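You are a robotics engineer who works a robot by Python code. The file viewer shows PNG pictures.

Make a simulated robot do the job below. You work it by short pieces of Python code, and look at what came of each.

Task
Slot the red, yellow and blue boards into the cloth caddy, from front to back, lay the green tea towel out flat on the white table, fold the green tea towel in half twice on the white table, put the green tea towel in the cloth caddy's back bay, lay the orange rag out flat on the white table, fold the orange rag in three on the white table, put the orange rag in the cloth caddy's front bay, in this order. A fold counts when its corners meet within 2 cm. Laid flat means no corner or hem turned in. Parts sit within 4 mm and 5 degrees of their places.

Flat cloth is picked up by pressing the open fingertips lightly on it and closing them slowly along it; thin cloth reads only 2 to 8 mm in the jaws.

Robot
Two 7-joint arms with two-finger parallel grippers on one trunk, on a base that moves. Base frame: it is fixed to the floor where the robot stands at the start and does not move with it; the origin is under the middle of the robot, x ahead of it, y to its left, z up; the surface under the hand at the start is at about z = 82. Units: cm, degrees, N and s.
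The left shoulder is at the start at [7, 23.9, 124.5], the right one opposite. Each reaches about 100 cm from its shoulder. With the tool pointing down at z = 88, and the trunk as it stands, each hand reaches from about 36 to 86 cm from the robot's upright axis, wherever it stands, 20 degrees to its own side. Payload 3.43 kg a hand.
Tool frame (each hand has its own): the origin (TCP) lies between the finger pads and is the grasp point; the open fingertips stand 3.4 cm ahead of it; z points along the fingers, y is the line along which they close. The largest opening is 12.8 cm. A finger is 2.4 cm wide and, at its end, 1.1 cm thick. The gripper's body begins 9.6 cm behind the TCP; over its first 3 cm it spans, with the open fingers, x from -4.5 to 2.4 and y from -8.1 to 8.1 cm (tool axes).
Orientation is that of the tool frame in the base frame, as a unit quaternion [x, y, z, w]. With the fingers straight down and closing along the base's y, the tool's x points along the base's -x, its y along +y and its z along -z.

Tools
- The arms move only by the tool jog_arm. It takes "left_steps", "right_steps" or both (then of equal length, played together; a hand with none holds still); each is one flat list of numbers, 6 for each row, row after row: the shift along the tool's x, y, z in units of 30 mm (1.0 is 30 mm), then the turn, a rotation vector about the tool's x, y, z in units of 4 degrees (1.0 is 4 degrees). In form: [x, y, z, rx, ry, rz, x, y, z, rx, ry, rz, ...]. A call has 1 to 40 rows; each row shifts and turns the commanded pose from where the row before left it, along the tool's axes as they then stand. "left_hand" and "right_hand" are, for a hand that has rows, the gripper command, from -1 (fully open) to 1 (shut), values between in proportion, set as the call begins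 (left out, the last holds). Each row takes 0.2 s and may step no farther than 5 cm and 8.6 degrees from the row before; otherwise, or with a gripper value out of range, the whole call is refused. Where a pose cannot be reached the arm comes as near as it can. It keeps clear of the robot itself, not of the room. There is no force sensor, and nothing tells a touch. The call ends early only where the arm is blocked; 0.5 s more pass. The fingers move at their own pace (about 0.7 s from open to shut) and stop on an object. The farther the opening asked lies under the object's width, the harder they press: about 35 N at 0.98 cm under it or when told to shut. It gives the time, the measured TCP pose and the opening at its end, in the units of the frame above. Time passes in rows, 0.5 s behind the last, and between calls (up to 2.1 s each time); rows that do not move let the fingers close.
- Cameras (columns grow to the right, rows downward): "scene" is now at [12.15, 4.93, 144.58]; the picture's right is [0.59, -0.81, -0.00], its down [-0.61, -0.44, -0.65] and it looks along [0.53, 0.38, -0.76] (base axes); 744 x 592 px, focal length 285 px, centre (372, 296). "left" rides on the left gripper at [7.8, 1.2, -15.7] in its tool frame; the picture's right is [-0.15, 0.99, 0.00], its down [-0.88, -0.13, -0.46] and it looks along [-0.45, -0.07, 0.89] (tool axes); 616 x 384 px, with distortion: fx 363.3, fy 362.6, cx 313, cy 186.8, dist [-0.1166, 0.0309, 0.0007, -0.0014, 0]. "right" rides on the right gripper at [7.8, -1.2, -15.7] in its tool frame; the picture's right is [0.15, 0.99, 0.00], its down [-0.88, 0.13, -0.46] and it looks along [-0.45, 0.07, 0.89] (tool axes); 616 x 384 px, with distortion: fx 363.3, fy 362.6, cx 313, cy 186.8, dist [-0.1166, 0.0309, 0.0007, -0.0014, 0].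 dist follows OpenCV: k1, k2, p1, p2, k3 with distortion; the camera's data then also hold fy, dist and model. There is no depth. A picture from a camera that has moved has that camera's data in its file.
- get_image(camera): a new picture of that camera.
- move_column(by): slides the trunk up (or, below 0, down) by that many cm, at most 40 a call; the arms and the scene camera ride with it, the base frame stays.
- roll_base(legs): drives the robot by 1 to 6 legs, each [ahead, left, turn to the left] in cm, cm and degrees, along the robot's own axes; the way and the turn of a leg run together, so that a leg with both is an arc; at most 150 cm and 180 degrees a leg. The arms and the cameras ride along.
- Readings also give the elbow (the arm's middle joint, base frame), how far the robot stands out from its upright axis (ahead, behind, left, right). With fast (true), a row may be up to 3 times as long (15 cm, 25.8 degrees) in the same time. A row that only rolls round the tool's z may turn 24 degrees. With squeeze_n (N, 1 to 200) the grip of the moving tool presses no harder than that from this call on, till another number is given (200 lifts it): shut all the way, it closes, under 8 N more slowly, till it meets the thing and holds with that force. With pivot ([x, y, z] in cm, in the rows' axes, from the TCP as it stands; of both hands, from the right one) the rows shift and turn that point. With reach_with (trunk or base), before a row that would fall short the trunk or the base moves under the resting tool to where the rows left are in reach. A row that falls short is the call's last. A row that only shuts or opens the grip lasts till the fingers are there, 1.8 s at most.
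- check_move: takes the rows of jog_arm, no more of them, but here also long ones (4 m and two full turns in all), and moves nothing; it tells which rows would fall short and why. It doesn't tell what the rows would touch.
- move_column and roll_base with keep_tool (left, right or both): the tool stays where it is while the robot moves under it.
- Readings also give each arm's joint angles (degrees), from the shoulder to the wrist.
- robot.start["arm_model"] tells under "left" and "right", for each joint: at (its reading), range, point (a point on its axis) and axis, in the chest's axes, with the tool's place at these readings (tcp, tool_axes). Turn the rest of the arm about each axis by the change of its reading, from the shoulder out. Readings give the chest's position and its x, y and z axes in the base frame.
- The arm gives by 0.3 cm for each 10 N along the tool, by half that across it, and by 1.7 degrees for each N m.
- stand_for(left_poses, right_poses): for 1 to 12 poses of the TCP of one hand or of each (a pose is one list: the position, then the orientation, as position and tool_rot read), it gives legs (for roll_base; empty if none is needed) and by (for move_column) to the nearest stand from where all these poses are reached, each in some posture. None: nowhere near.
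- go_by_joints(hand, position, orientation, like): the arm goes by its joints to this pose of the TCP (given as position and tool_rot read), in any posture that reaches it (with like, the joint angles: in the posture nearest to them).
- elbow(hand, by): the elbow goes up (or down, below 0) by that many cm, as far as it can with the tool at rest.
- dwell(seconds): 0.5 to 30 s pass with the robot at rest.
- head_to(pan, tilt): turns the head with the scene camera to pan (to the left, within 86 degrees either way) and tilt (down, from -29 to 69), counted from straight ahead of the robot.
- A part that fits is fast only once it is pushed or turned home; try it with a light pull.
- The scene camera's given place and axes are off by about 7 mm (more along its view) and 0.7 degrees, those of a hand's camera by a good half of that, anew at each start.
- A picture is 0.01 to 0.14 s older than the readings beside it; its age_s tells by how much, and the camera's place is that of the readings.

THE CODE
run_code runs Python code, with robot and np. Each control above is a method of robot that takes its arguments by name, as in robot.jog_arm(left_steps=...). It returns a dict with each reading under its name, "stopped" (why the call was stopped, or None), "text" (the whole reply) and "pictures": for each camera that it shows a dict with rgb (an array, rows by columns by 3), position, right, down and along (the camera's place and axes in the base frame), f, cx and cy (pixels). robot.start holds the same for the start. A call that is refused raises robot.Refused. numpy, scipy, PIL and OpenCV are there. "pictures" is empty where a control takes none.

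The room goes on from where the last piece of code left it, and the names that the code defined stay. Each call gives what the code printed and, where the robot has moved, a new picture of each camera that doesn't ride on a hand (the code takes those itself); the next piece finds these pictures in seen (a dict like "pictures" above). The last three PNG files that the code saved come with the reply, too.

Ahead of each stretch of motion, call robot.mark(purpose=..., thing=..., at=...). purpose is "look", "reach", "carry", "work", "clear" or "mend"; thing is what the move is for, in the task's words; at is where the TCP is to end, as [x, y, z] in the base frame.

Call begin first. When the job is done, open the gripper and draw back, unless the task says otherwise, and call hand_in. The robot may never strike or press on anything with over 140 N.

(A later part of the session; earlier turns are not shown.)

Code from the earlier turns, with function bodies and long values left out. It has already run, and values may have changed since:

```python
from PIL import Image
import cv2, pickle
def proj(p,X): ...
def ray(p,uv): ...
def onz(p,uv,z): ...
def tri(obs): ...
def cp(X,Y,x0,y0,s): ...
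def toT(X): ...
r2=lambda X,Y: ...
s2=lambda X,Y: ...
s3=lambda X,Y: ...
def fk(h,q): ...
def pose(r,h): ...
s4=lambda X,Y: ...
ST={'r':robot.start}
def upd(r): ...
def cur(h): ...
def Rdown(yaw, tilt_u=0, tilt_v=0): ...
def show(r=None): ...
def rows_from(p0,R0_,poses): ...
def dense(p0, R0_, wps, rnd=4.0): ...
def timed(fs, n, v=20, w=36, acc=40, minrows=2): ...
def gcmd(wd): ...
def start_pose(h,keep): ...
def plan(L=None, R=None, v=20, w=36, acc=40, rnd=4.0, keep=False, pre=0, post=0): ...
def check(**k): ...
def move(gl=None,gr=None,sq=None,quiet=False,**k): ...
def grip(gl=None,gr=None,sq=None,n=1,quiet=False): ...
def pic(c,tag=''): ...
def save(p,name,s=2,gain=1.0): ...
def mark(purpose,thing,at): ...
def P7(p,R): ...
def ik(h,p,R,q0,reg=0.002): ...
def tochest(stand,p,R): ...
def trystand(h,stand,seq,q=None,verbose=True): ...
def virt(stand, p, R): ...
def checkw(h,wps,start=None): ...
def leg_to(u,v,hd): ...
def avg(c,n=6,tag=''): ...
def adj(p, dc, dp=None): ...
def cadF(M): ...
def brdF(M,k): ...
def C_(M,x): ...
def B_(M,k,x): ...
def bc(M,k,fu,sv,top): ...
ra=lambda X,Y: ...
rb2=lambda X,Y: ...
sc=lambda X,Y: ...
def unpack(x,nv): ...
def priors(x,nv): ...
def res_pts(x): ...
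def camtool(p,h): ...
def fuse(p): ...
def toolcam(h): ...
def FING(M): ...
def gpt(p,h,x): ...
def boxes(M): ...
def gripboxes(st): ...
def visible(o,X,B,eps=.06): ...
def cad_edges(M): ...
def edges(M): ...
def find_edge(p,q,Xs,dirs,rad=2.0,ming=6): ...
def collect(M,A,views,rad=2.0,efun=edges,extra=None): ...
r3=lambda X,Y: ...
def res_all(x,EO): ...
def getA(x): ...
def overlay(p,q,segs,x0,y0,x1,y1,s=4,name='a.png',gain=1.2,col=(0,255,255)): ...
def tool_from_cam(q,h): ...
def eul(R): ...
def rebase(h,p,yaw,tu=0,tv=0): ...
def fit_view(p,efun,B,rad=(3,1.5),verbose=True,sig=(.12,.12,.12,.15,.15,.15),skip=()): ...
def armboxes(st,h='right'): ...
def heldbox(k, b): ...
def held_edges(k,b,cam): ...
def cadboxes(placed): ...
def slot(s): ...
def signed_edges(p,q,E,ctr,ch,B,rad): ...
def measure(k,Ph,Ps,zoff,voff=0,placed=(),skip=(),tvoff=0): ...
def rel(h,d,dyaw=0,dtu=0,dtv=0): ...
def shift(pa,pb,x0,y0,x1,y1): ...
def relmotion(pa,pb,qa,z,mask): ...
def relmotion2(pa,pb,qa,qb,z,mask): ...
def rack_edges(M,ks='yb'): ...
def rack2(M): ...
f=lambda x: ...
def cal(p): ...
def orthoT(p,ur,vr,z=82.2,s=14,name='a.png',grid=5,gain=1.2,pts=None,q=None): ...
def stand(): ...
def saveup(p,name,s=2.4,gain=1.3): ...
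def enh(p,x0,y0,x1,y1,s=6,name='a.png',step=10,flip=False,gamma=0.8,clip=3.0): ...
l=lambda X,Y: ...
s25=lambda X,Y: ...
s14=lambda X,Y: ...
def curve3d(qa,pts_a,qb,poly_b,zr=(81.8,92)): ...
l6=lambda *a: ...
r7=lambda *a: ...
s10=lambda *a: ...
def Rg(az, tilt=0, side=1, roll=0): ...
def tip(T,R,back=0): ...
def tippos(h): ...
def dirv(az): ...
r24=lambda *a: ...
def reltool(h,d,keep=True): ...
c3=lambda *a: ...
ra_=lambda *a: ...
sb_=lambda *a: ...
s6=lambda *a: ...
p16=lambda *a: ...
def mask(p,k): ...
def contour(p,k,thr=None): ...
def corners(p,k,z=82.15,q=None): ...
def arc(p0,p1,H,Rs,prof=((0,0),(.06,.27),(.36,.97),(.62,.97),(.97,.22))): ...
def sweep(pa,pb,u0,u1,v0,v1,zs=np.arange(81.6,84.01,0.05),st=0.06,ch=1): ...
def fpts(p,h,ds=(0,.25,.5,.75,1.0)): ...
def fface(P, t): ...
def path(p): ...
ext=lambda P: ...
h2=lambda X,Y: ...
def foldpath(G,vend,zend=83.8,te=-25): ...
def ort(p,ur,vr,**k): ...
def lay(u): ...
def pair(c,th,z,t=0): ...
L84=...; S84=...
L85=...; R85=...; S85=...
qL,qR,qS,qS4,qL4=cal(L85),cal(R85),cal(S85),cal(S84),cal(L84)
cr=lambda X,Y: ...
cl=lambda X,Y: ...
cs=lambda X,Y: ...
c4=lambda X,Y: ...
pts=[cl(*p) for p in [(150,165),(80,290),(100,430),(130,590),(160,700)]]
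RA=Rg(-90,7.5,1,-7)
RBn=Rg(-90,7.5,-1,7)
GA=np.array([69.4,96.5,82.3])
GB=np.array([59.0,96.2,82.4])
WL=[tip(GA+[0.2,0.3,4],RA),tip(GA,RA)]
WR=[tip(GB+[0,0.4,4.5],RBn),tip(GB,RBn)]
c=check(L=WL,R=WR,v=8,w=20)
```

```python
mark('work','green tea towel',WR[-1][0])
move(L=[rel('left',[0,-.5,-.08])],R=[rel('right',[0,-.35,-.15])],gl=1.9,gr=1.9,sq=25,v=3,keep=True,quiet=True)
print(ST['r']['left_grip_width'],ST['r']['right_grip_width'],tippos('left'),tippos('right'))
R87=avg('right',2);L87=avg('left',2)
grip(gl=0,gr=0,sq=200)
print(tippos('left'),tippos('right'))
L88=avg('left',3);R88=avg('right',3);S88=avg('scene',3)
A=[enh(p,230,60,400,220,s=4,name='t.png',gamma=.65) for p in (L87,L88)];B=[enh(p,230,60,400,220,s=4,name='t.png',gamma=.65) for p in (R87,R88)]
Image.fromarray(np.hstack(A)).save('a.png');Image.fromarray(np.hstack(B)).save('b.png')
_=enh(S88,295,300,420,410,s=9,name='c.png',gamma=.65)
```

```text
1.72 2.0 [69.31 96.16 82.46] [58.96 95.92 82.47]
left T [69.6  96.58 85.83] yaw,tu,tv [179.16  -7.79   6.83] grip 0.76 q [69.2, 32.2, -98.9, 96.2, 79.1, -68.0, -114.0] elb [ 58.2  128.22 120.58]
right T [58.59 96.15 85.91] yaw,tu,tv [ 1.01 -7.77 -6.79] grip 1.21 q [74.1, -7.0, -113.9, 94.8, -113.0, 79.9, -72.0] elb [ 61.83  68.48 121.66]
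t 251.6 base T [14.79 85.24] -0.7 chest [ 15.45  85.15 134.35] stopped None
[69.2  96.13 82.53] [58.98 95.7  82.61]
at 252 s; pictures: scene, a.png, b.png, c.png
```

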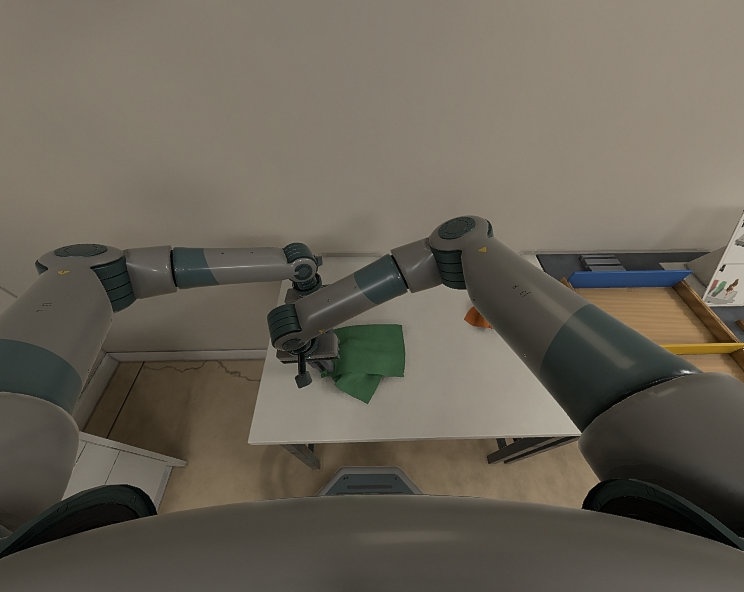

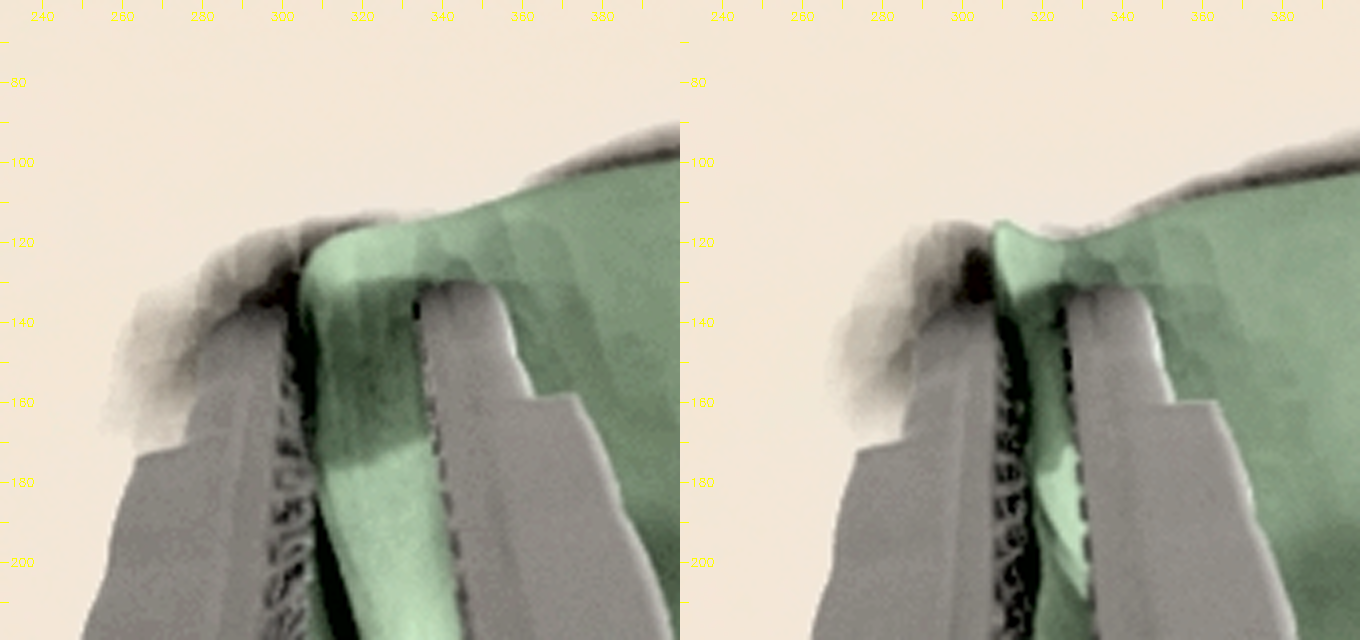

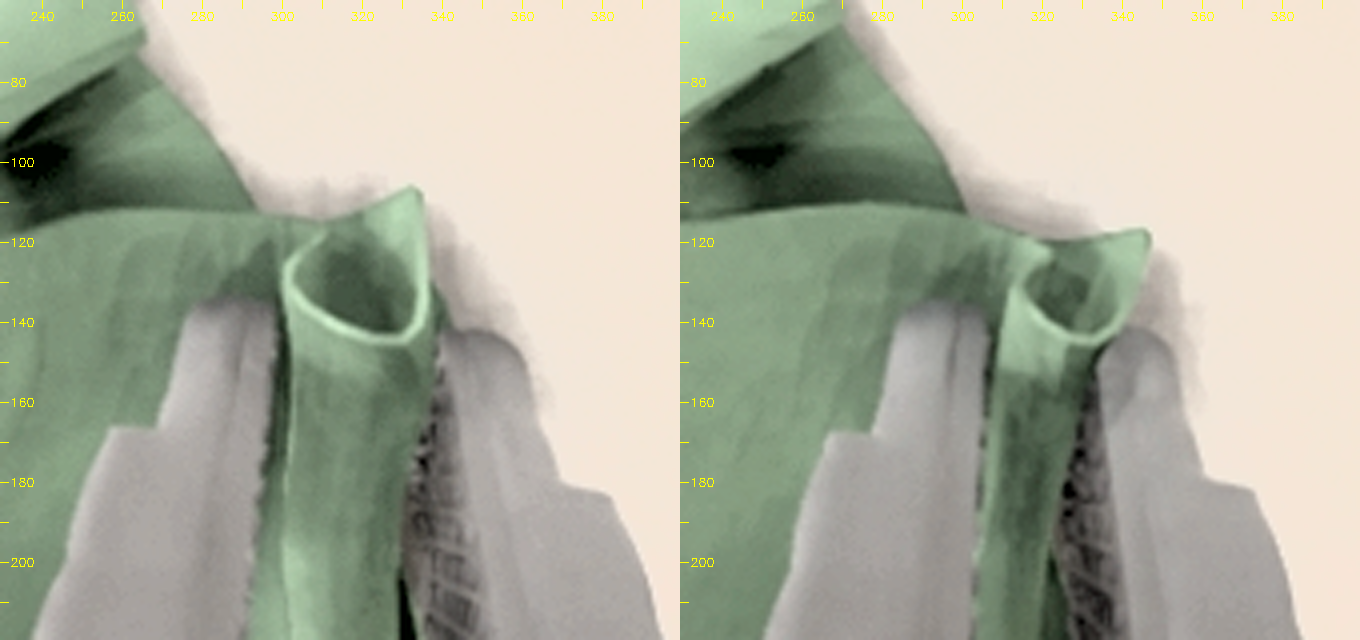

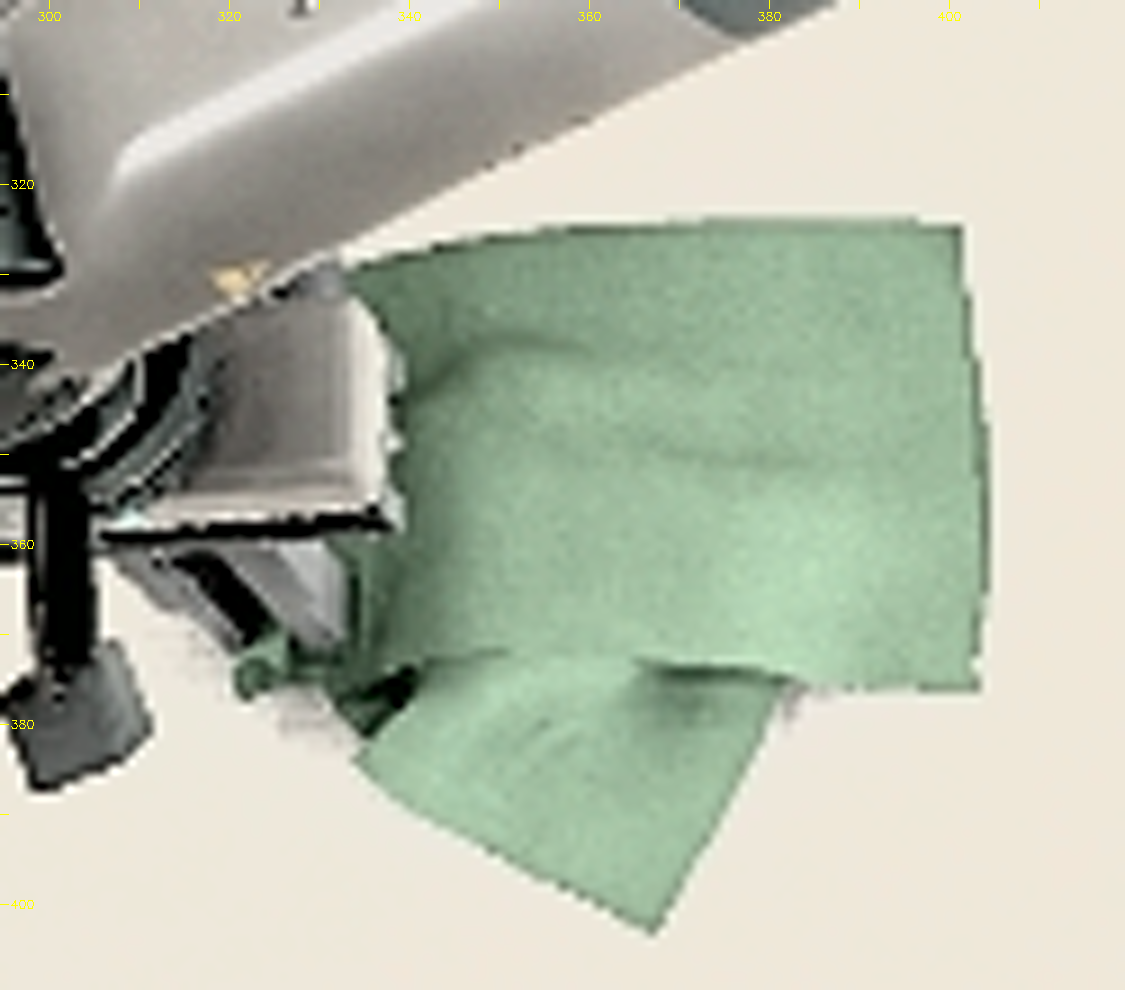

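```python
move(L=[rel('left',[0,0,.6]),rel('left',[0,-.3,4.4])],R=[rel('right',[0,0,.6]),rel('right',[0,0,4.3])],v=5,acc=10,keep=True,rnd=.3)
print(tippos('left'),tippos('right'))
L89=avg('left',3);R89=avg('right',3);S89=avg('scene',3)
save(L89,'a.png',2,1.3);enh(R89,130,0,420,220,s=4,name='b.png',gamma=.65)
_=enh(S89,295,300,420,410,s=9,name='c.png',gamma=.65)
```

```text
left T [69.76 96.14 90.07] yaw,tu,tv [179.15  -7.65   7.05] grip 0.29 q [73.4, 33.1, -98.6, 100.1, 82.0, -70.6, -111.7] elb [ 58.69 129.04 123.  ]
right T [58.66 96.19 89.81] yaw,tu,tv [ 1.01 -7.66 -6.79] grip 1.1 q [77.7, -6.4, -111.1, 98.7, -109.9, 82.4, -70.8] elb [ 62.58  68.11 124.04]
t 253.4 base T [14.79 85.24] -0.7 chest [ 15.68  85.23 134.11] stopped None
[69.35 95.7  86.77] [59.05 95.75 86.51]
at 254 s; pictures: scene, a.png, b.png, c.png
```

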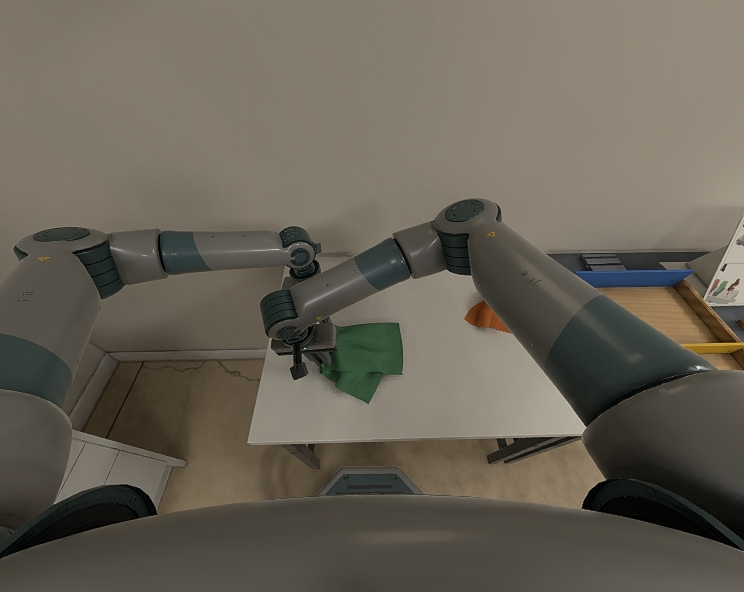

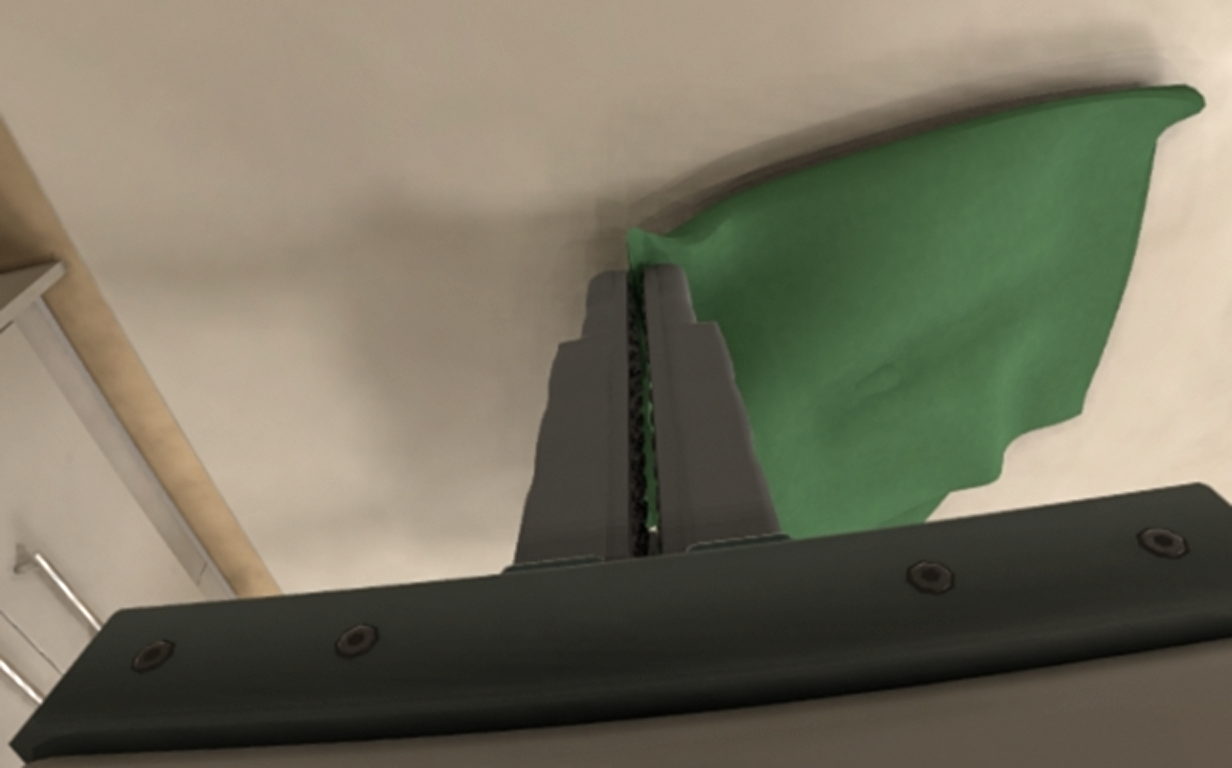

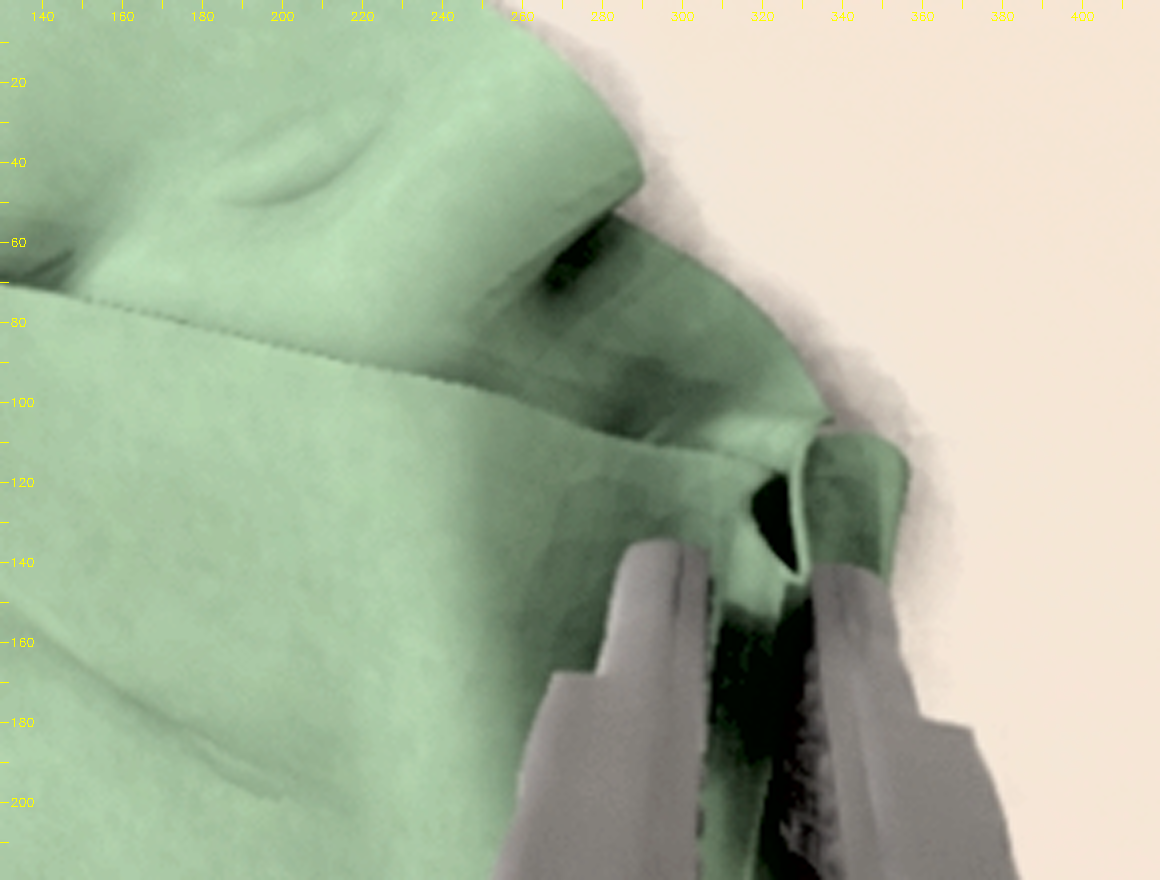

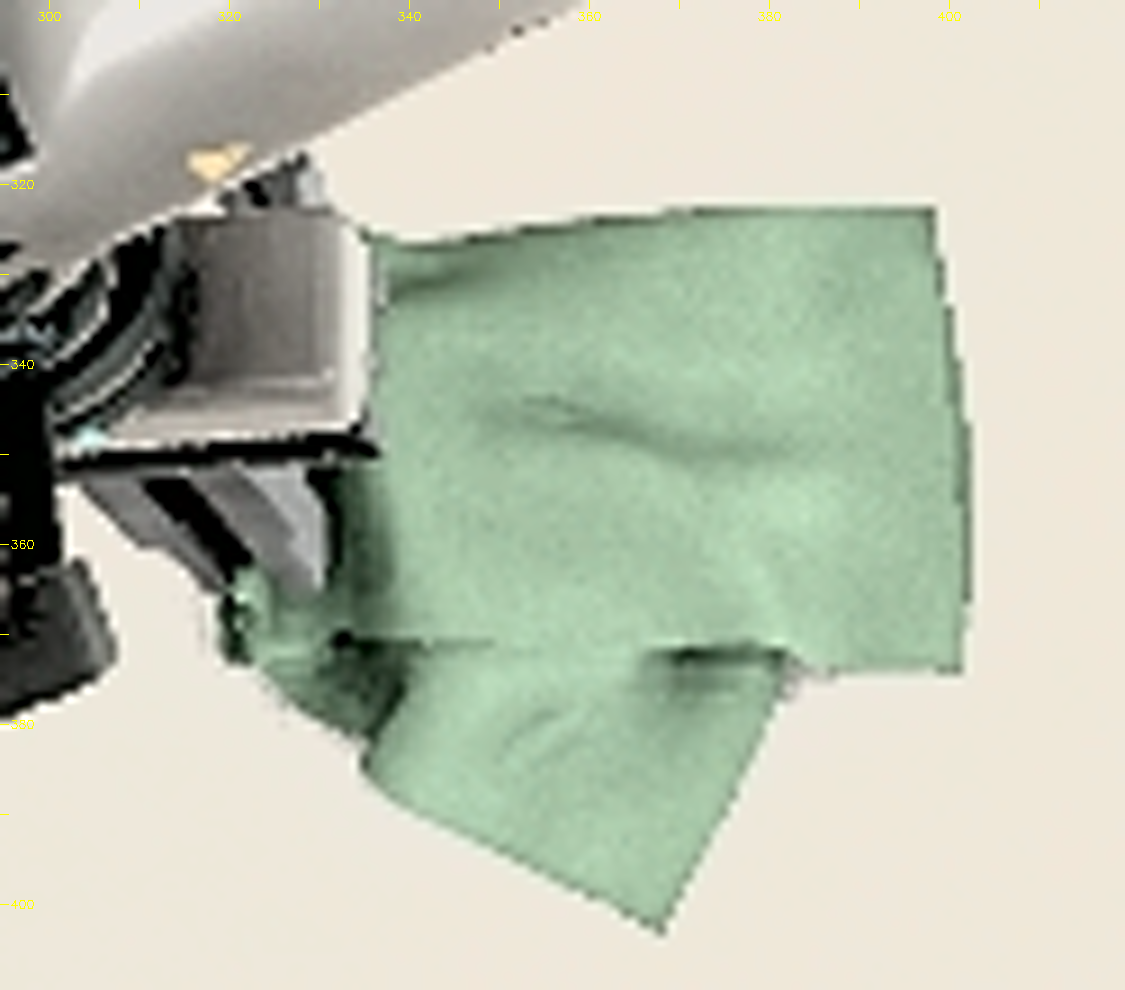

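```python
RA0=Rg(-90,0,1,-7)
WL=[tip([70.5,95,91],Rg(-90,4,1,-7)),tip([76,91.5,103],RA0),tip([79,89,112],RA0)]
WR=[tip([58,95.7,89.5],Rg(-90,5,-1,12)),tip([59,92,96],Rg(-90,0,-1,30)),tip([63,89,100.5],Rg(-90,0,-1,52))]
ex_R=[tip([74,89,98.5],Rg(-90,0,-1,58)),tip([69,89,108],Rg(-90,0,-1,12))];ex_L=[tip([79,89,112],RA0),tip([79.5,89,108],RA0)]
c=check(L=WL+ex_L,R=WR+ex_R,v=14,w=30)
if 'short' not in c['text']:
    mark('mend','green tea towel',WL[-1][0])
    move(L=WL,R=WR,gr=6,v=13,w=30,acc=20,rnd=3,pre=1,post=3)
    L90=avg('left',3);R90=avg('right',3);S90=avg('scene',3)
    save(L90,'a.png',2,1.3);save(R90,'b.png',2,1.3)
    _=enh(S90,290,200,430,350,s=7,name='c.png',gamma=.65)
```

```text
23 rows: every row is in reach
left T [ 79.32  89.04 115.49] yaw,tu,tv [179.95   0.03   7.13] grip 0.29 q [94.5, 17.5, -90.0, 81.0, 100.1, -95.1, -115.1] elb [ 64.41 117.86 137.92]
right T [ 60.22  89.04 102.73] yaw,tu,tv [ -0.19  -0.12 -52.26] grip 6.04 q [90.8, -8.9, -124.9, 131.7, -143.1, 108.6, -32.7] elb [ 63.62  69.36 133.12]
t 257.8 base T [14.79 85.24] -0.7 chest [ 15.64  85.16 134.64] stopped None
at 259 s; pictures: scene, a.png, b.png, c.png
```

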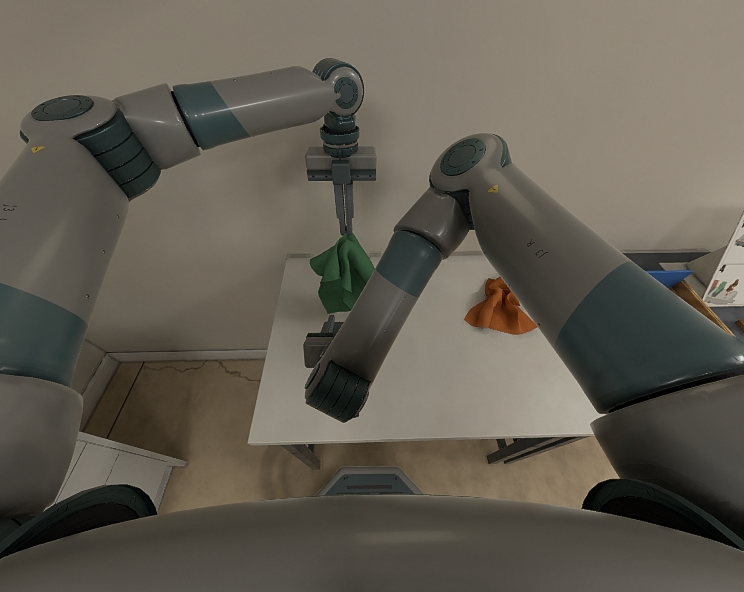

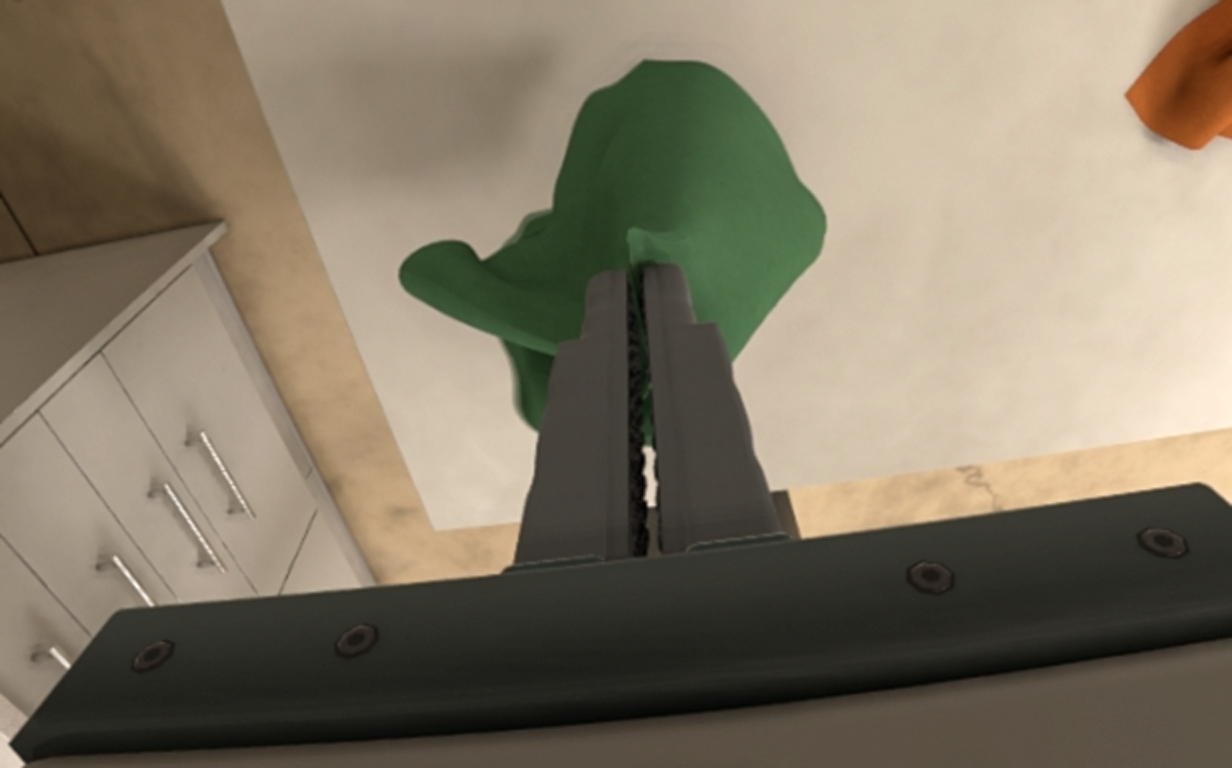

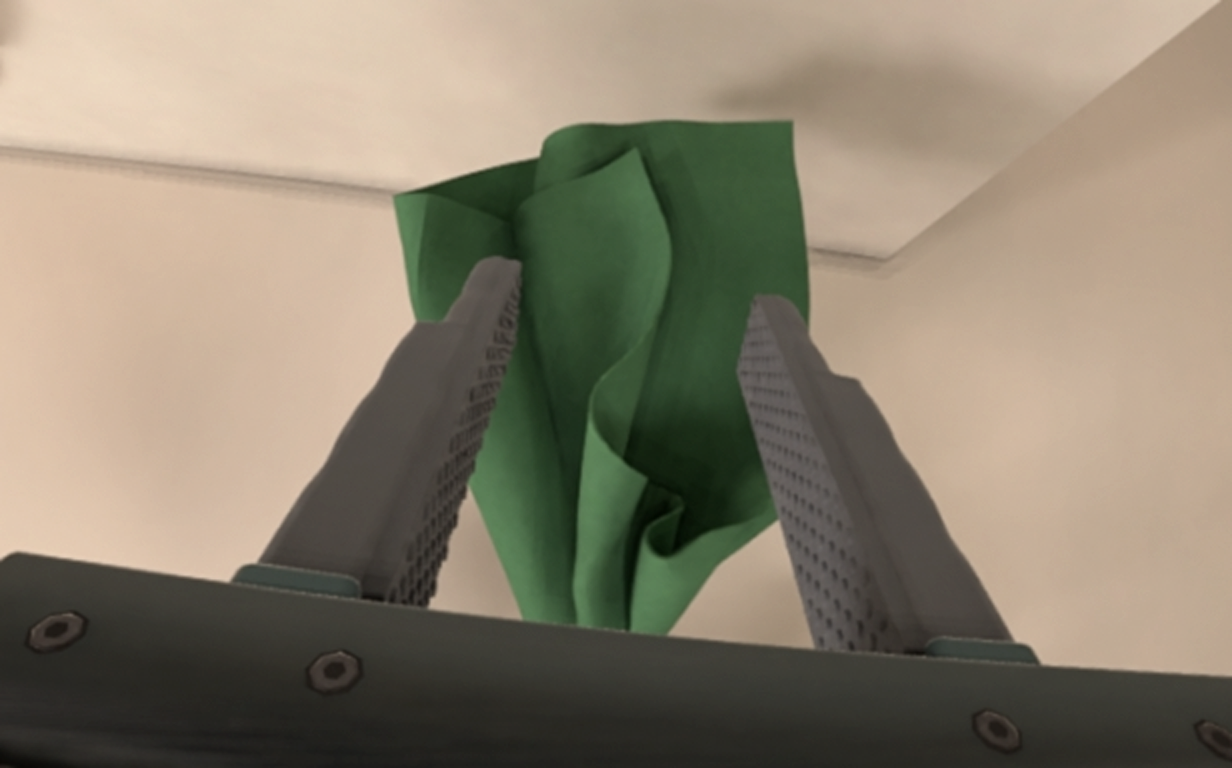

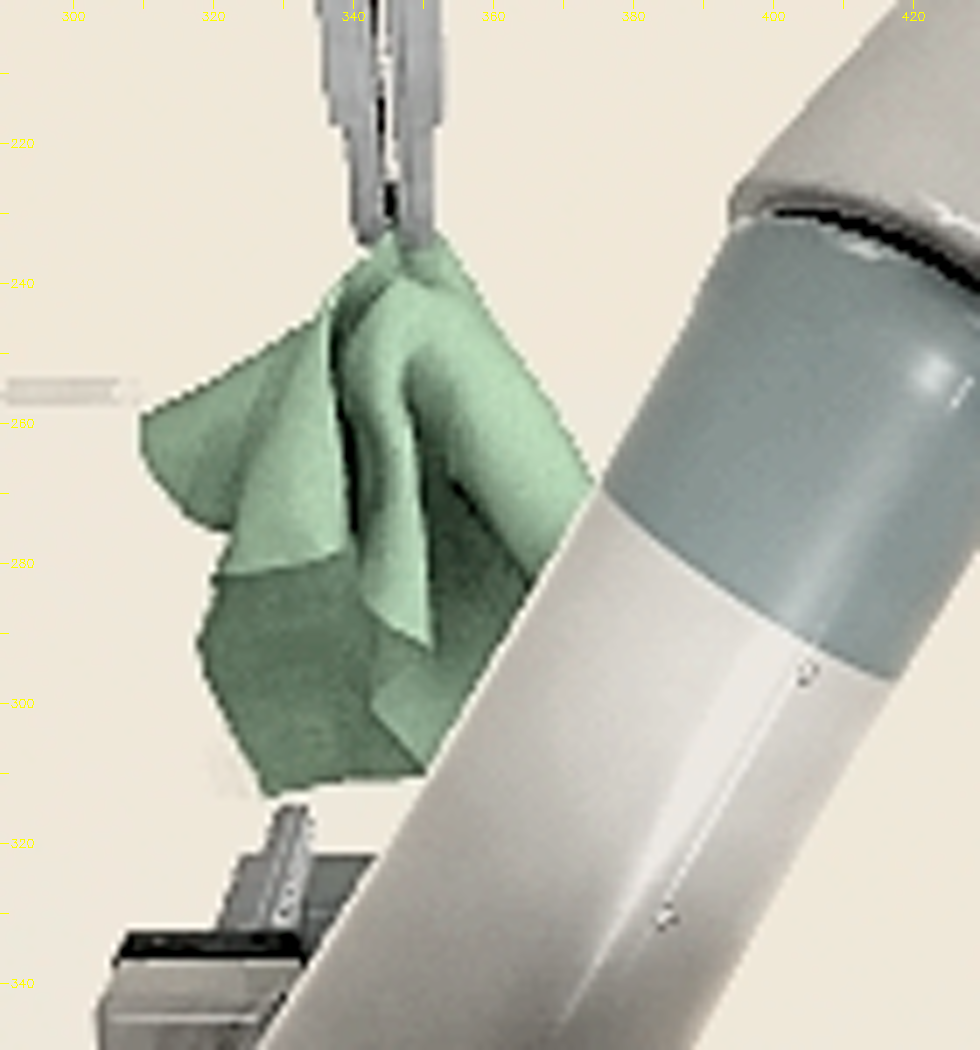

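```python
R91=avg('right',6);S91=avg('scene',8);L91=avg('left',4)
im=enh(R91,185,45,425,330,s=4,name='t.png',gamma=.6)
Image.fromarray(im[::-1,::-1]).save('a.png')
_=enh(S91,300,220,390,325,s=11,name='b.png',gamma=.6)
_=enh(R91,280,170,400,325,s=7,name='c.png',gamma=.5)
```

```text
at 259 s; pictures: a.png, b.png, c.png
```

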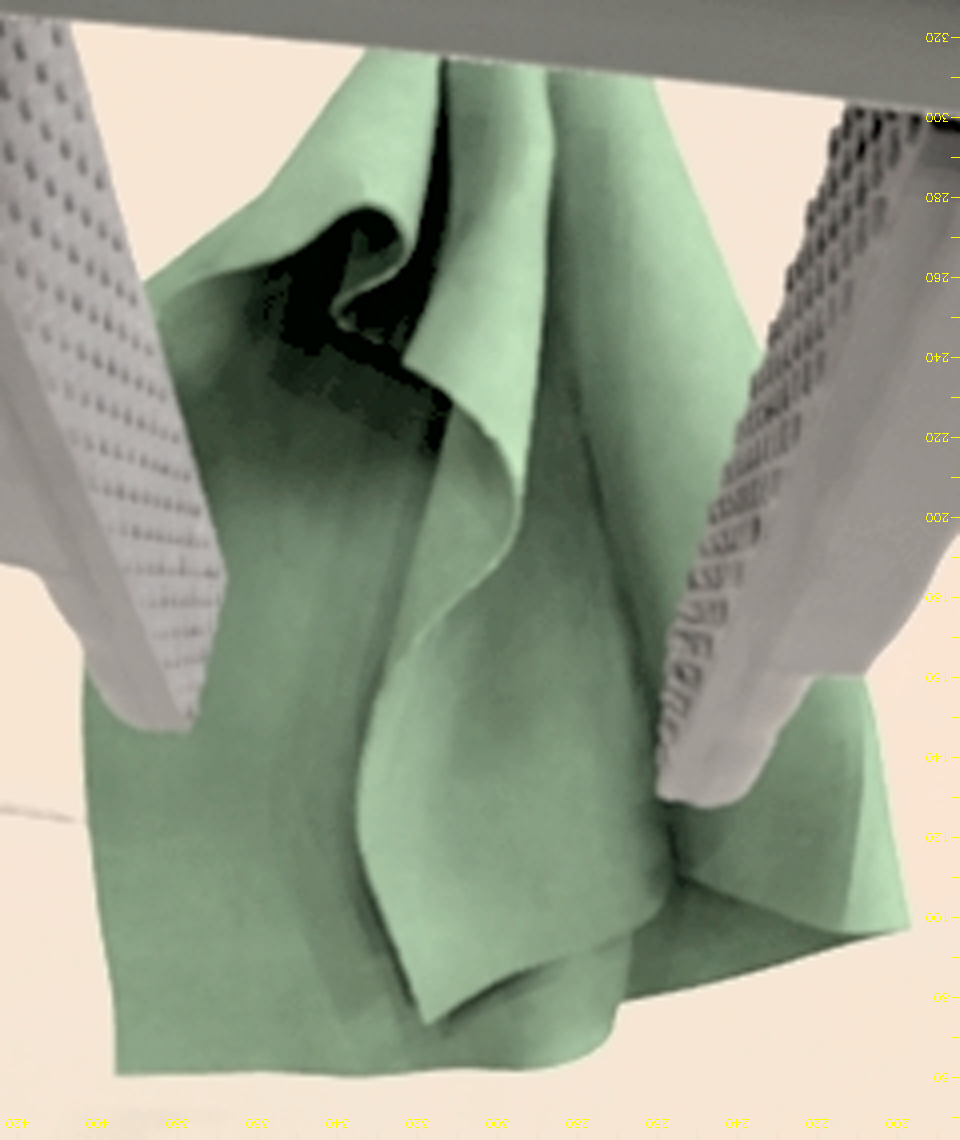

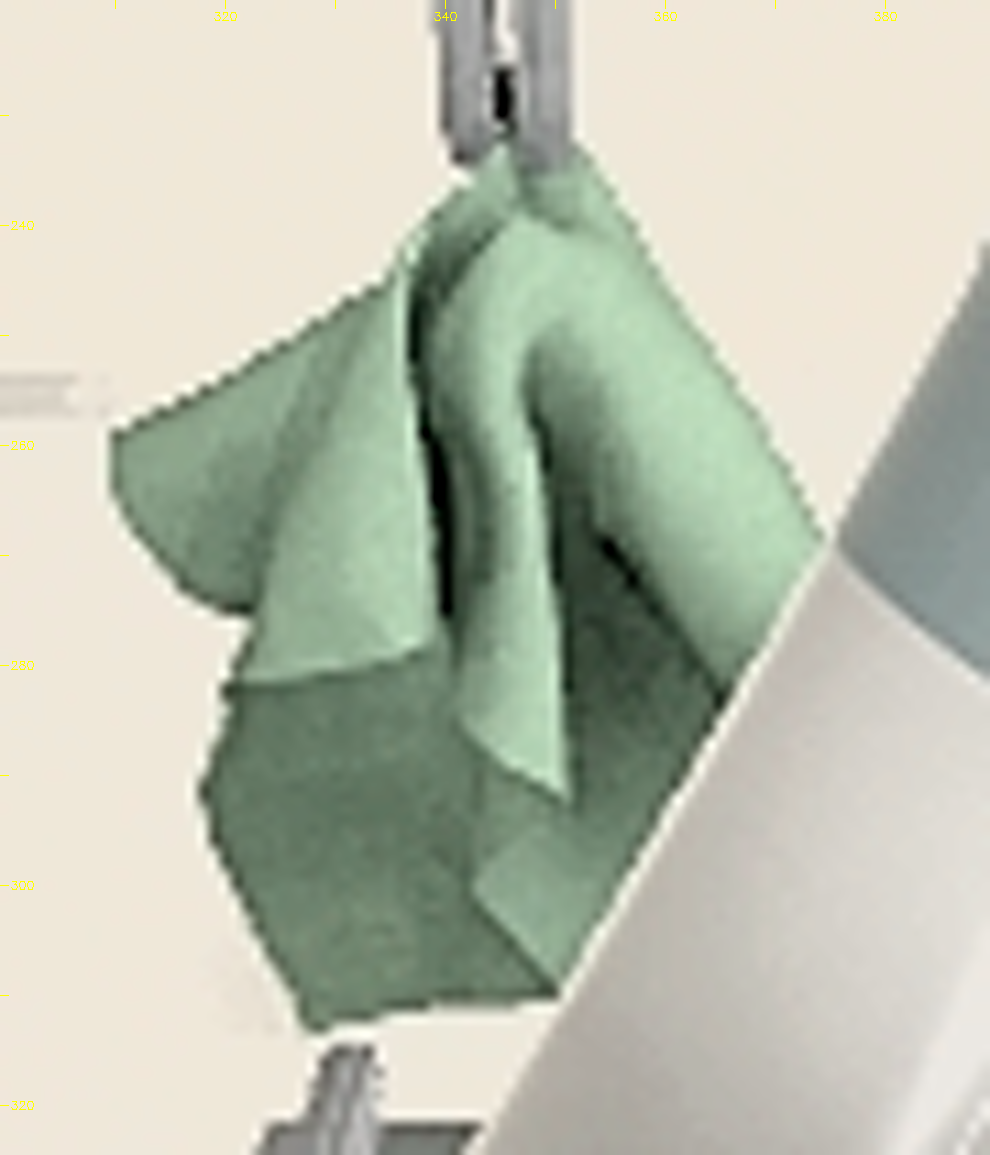

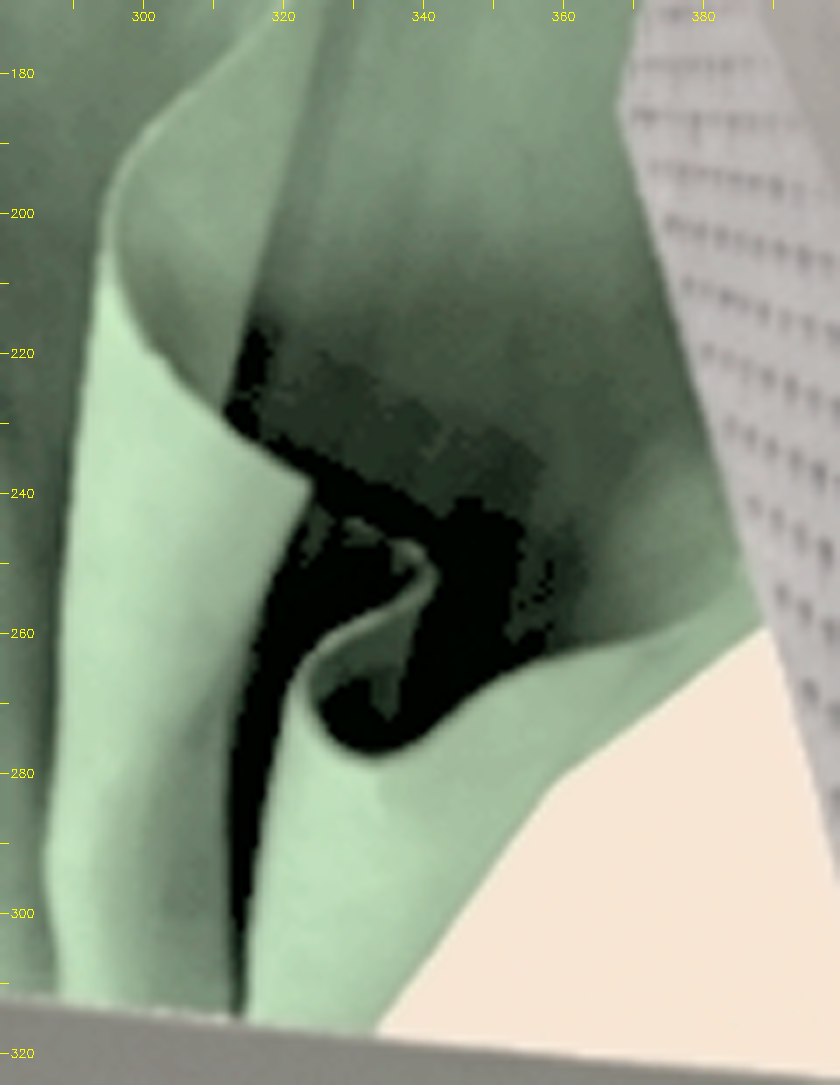

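```python
qR,qS,qL=cal(R91),cal(S91),cal(L91)
cr=lambda X,Y:cp(X,Y,280,170,7); cs=lambda X,Y:cp(X,Y,300,220,11)
ca=lambda X,Y:cp(959-X,1139-Y,185,45,4)
def epi(qa,uv,qb,poly,dr=(15,50)):
    r=ray(qa,np.array([uv]))[0]; X=qa['position']+np.linspace(*dr,700)[:,None]*r; pb=proj(qb,X)
    poly=np.array(poly,float); dn=np.concatenate([np.linspace(a,b,40) for a,b in zip(poly[:-1],poly[1:])])
    d=np.linalg.norm(pb[:,None]-dn[None],axis=2).min(1); i=d.argmin(); return np.r_[toT(X[i]),d[i]].round(2)
hemL=[cs(*p) for p in [(225,688),(330,675),(400,660),(432,645),(445,640)]]
hemM=[cs(*p) for p in [(462,715),(500,760),(570,798)]]
for p in [(375,752),(305,690),(340,620),(430,575),(400,535),(550,655),(740,590)]: print('L',p,epi(qR,cr(*p),qS,hemL))
for p in [(310,485),(225,410),(150,345),(112,230),(180,100)]: print('M',p,epi(qR,cr(*p),qS,hemM))
for nm,o in dict(c1=[(qR,ca(118,1075)),(qS,cs(310,1030))],c2=[(qR,ca(425,1022)),(qS,cs(560,995))],m=[(qR,cr(310,485)),(qS,cs(462,715))],m2=[(qR,cr(112,230)),(qS,cs(570,798))]).items():
    X,e=tri(o);print(nm,toT(X),e)
print(toT(qR['position']),tippos('left'))
im=enh(S91,300,220,390,325,s=11,name='b.png',gamma=.6).copy()
for p,col in [((375,752),(255,0,0)),((430,575),(0,0,255)),((310,485),(255,0,255)),((112,230),(255,255,0)),((740,590),(0,255,255))]:
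    r=ray(qR,np.array([cr(*p)]))[0];X=qR['position']+np.arange(22,46,2.)[:,None]*r
    for uv in proj(qS,X): cv2.circle(im,(int((uv[0]-300+.5)*11),int((uv[1]-220+.5)*11)),3,col,-1)
Image.fromarray(im).save('b.png')
```

```text
L (375, 752) [ 69.01  91.5  107.06   0.08]
L (305, 690) [ 69.82  90.85 106.57   0.03]
L (340, 620) [ 70.3   91.18 105.85   0.04]
L (430, 575) [ 70.47  92.09 105.29   0.08]
L (400, 535) [ 70.86  91.79 104.9    0.07]
L (550, 655) [ 69.6   93.24 105.96   0.03]
L (740, 590) [ 70.03  95.24 105.1    0.51]
M (310, 485) [ 69.68  90.66 104.55   1.71]
M (225, 410) [ 69.28  89.7  103.93   0.06]
M (150, 345) [ 68.93  88.87 103.41   0.08]
M (112, 230) [ 69.42  88.38 102.27   0.07]
M (180, 100) [ 71.1   88.96 100.54   0.02]
c1 [73.04 95.62 87.92] [0.08, 0.08]
c2 [71.92 88.96 90.96] [0.01, 0.01]
m [ 69.69  90.47 104.54] [0.19, 0.19]
m2 [ 69.23  88.25 102.29] [0.12, 0.12]
[ 44.19  87.92 105.68] [ 78.9   89.04 112.17]
at 259 s; pictures: b.png
```

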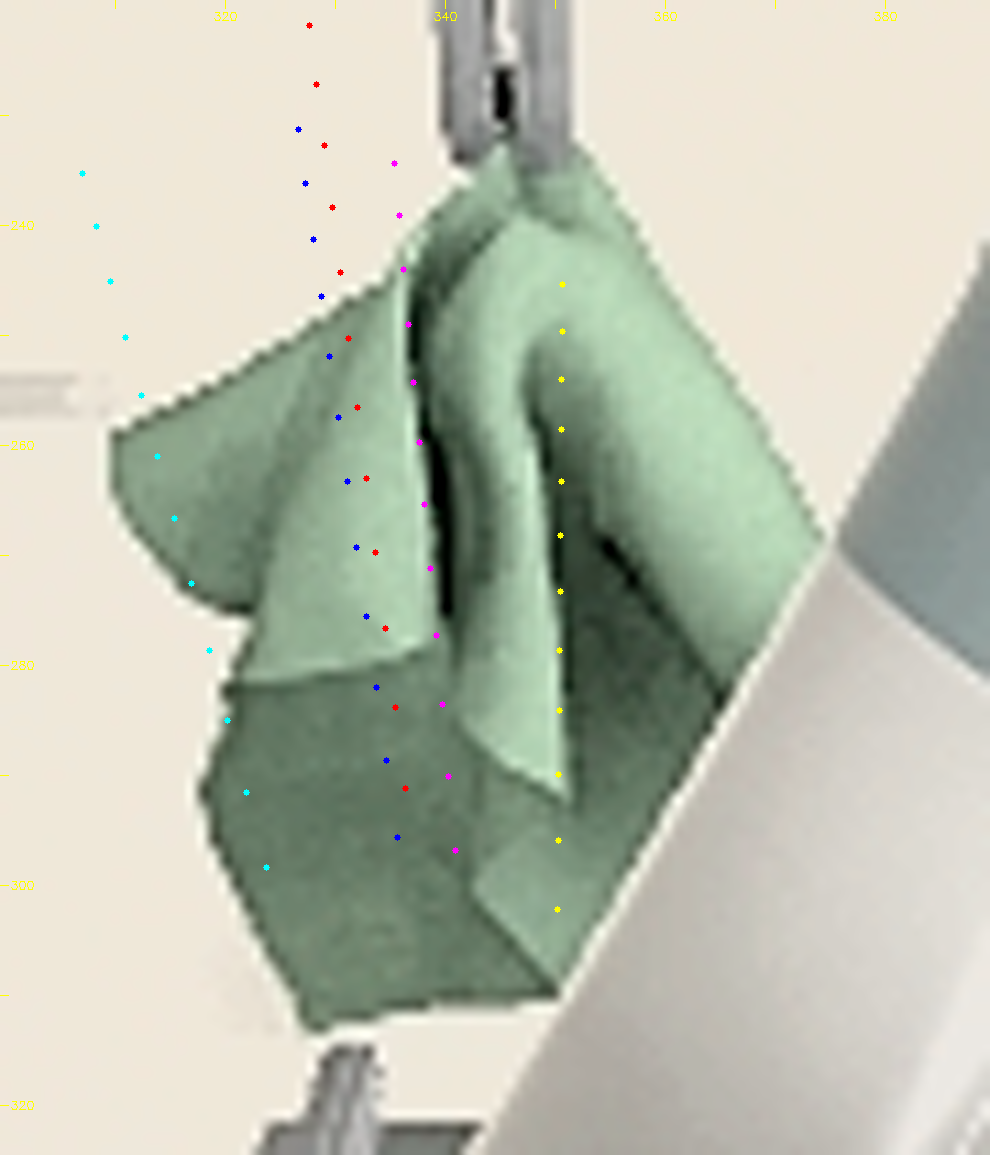

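```python
qL0=[70,32,-99,96,79,-68,-114];qR0=[74,-7,-114,95,-113,80,-72]
def tst(stand,h,T,R_,q0):
    p,Rr=tip(T,R_); pc,Rc=tochest(stand,p,Rr); q,e=ik(h,pc,Rc,q0); return q.round(0).tolist(),round(e,2)
for st in [(14.8,100,0,134),(14.8,108,0,134),(14.8,115,0,134),(14.8,108,0,142),(12,110,-12,136)]:
    print(st)
    print(' R start',tst(st,'right',[46,113,82],Rg(-90,45,-1,7),qR0),' L start',tst(st,'left',[57,113,82],Rg(-90,45,1,-7),qL0))
    print(' R end  ',tst(st,'right',[46,69,84],Rg(-90,-15,-1,7),qR0),' L end  ',tst(st,'left',[57,69,84],Rg(-90,-15,1,-7),qL0))
    print(' R mid  ',tst(st,'right',[46,92,101],Rg(-90,10,-1,7),qR0),' L mid  ',tst(st,'left',[57,92,101],Rg(-90,10,1,-7),qL0))
```

```text
(14.8, 100, 0, 134)
 R start ([55.0, -21.0, -109.0, 80.0, -114.0, 113.0, -72.0], 4.21)  L start ([47.0, 54.0, -86.0, 106.0, 101.0, -41.0, -153.0], 0.0)
 R end   ([72.0, 76.0, -125.0, 137.0, -141.0, 45.0, -101.0], 0.0)  L end   ([58.0, -21.0, -90.0, 66.0, 64.0, -87.0, -91.0], 6.01)
 R mid   ([94.0, 9.0, -109.0, 142.0, -97.0, 88.0, -47.0], 1.12)  L mid   ([82.0, 13.0, -92.0, 114.0, 87.0, -78.0, -80.0], 0.0)
(14.8, 108, 0, 134)
 R start ([61.0, -21.0, -120.0, 84.0, -103.0, 113.0, -65.0], 0.52)  L start ([50.0, 45.0, -90.0, 107.0, 91.0, -38.0, -138.0], 0.0)
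 R end   ([71.0, 87.0, -121.0, 130.0, -125.0, 39.0, -125.0], 0.0)  L end   ([57.0, -21.0, -90.0, 67.0, 62.0, -75.0, -90.0], 10.73)
 R mid   ([101.0, 19.0, -119.0, 142.0, -93.0, 79.0, -59.0], 3.95)  L mid   ([82.0, 2.0, -92.0, 104.0, 87.0, -79.0, -79.0], 0.0)
(14.8, 115, 0, 134)
 R start ([68.0, -18.0, -128.0, 95.0, -97.0, 105.0, -59.0], 0.0)  L start ([51.0, 37.0, -92.0, 106.0, 82.0, -37.0, -126.0], 0.0)
 R end   ([69.0, 93.0, -117.0, 122.0, -108.0, 36.0, -147.0], 0.0)  L end   ([55.0, -21.0, -90.0, 67.0, 59.0, -65.0, -90.0], 15.03)
 R mid   ([113.0, 27.0, -136.0, 142.0, -92.0, 64.0, -74.0], 5.55)  L mid   ([81.0, -7.0, -91.0, 93.0, 87.0, -79.0, -81.0], 0.0)
(14.8, 108, 0, 142)
 R start ([49.0, -21.0, -120.0, 70.0, -117.0, 113.0, -75.0], 0.03)  L start ([42.0, 41.0, -87.0, 96.0, 94.0, -37.0, -150.0], 0.0)
 R end   ([69.0, 77.0, -132.0, 120.0, -139.0, 28.0, -111.0], 0.0)  L end   ([49.0, -21.0, -90.0, 61.0, 52.0, -71.0, -95.0], 11.29)
 R mid   ([98.0, 12.0, -135.0, 142.0, -113.0, 70.0, -48.0], 2.21)  L mid   ([74.0, 2.0, -95.0, 100.0, 79.0, -76.0, -82.0], 0.0)
(12, 110, -12, 136)
 R start ([55.0, -21.0, -116.0, 82.0, -119.0, 113.0, -80.0], 2.67)  L start ([46.0, 54.0, -91.0, 108.0, 92.0, -28.0, -137.0], 0.0)
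 R end   ([79.0, 67.0, -125.0, 118.0, -112.0, 39.0, -134.0], 0.0)  L end   ([62.0, -21.0, -90.0, 51.0, 67.0, -78.0, -93.0], 7.25)
 R mid   ([93.0, 19.0, -112.0, 141.0, -108.0, 87.0, -69.0], 0.0)  L mid   ([80.0, 13.0, -92.0, 106.0, 84.0, -77.0, -76.0], 0.0)
at 259 s; pictures: none, as the robot has not moved
```

```python
RH=Rg(-90,0,-1,64)
WL=[tip([80,90,116],Rg(-45,0,1,-3)),tip([81,90.5,119],Rg(0))]
WR=[tip([62,86,100.5],Rg(-90,0,-1,58)),tip([63,83.5,100],RH)]
c=check(L=WL+[tip([81,90.5,119.1],Rg(0))],R=WR+[tip([76,84,96.5],RH)],v=12,w=30)
if 'short' not in c['text']:
    mark('mend','green tea towel',WR[-1][0])
    move(L=WL,R=WR,gr=4.5,v=12,w=30,acc=20,rnd=3,post=5)
    R92=avg('right',4);S92=avg('scene',6);L92=avg('left',3)
    im=enh(R92,150,0,480,330,s=3,name='t.png',gamma=.7);Image.fromarray(im[::-1,::-1]).save('a.png')
    save(L92,'b.png',2,1.3)
    _=enh(S92,290,170,430,340,s=6,name='c.png',gamma=.65)
```

```text
22 rows: every row is in reach
left T [ 80.91  90.49 122.13] yaw,tu,tv [-90.04  -0.07   0.09] grip 0.29 q [104.0, 19.4, -94.2, 82.8, 102.9, -92.1, -25.8] elb [ 62.86 119.31 144.16]
right T [ 60.12  83.38 101.3 ] yaw,tu,tv [  0.03  -0.21 -63.83] grip 4.53 q [92.6, -15.6, -142.5, 135.9, -148.7, 116.2, -14.7] elb [ 62.53  73.7  133.36]
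t 263.6 base T [14.79 85.24] -0.7 chest [ 15.65  85.12 134.13] stopped None
at 264 s; pictures: scene, a.png, b.png, c.png
```

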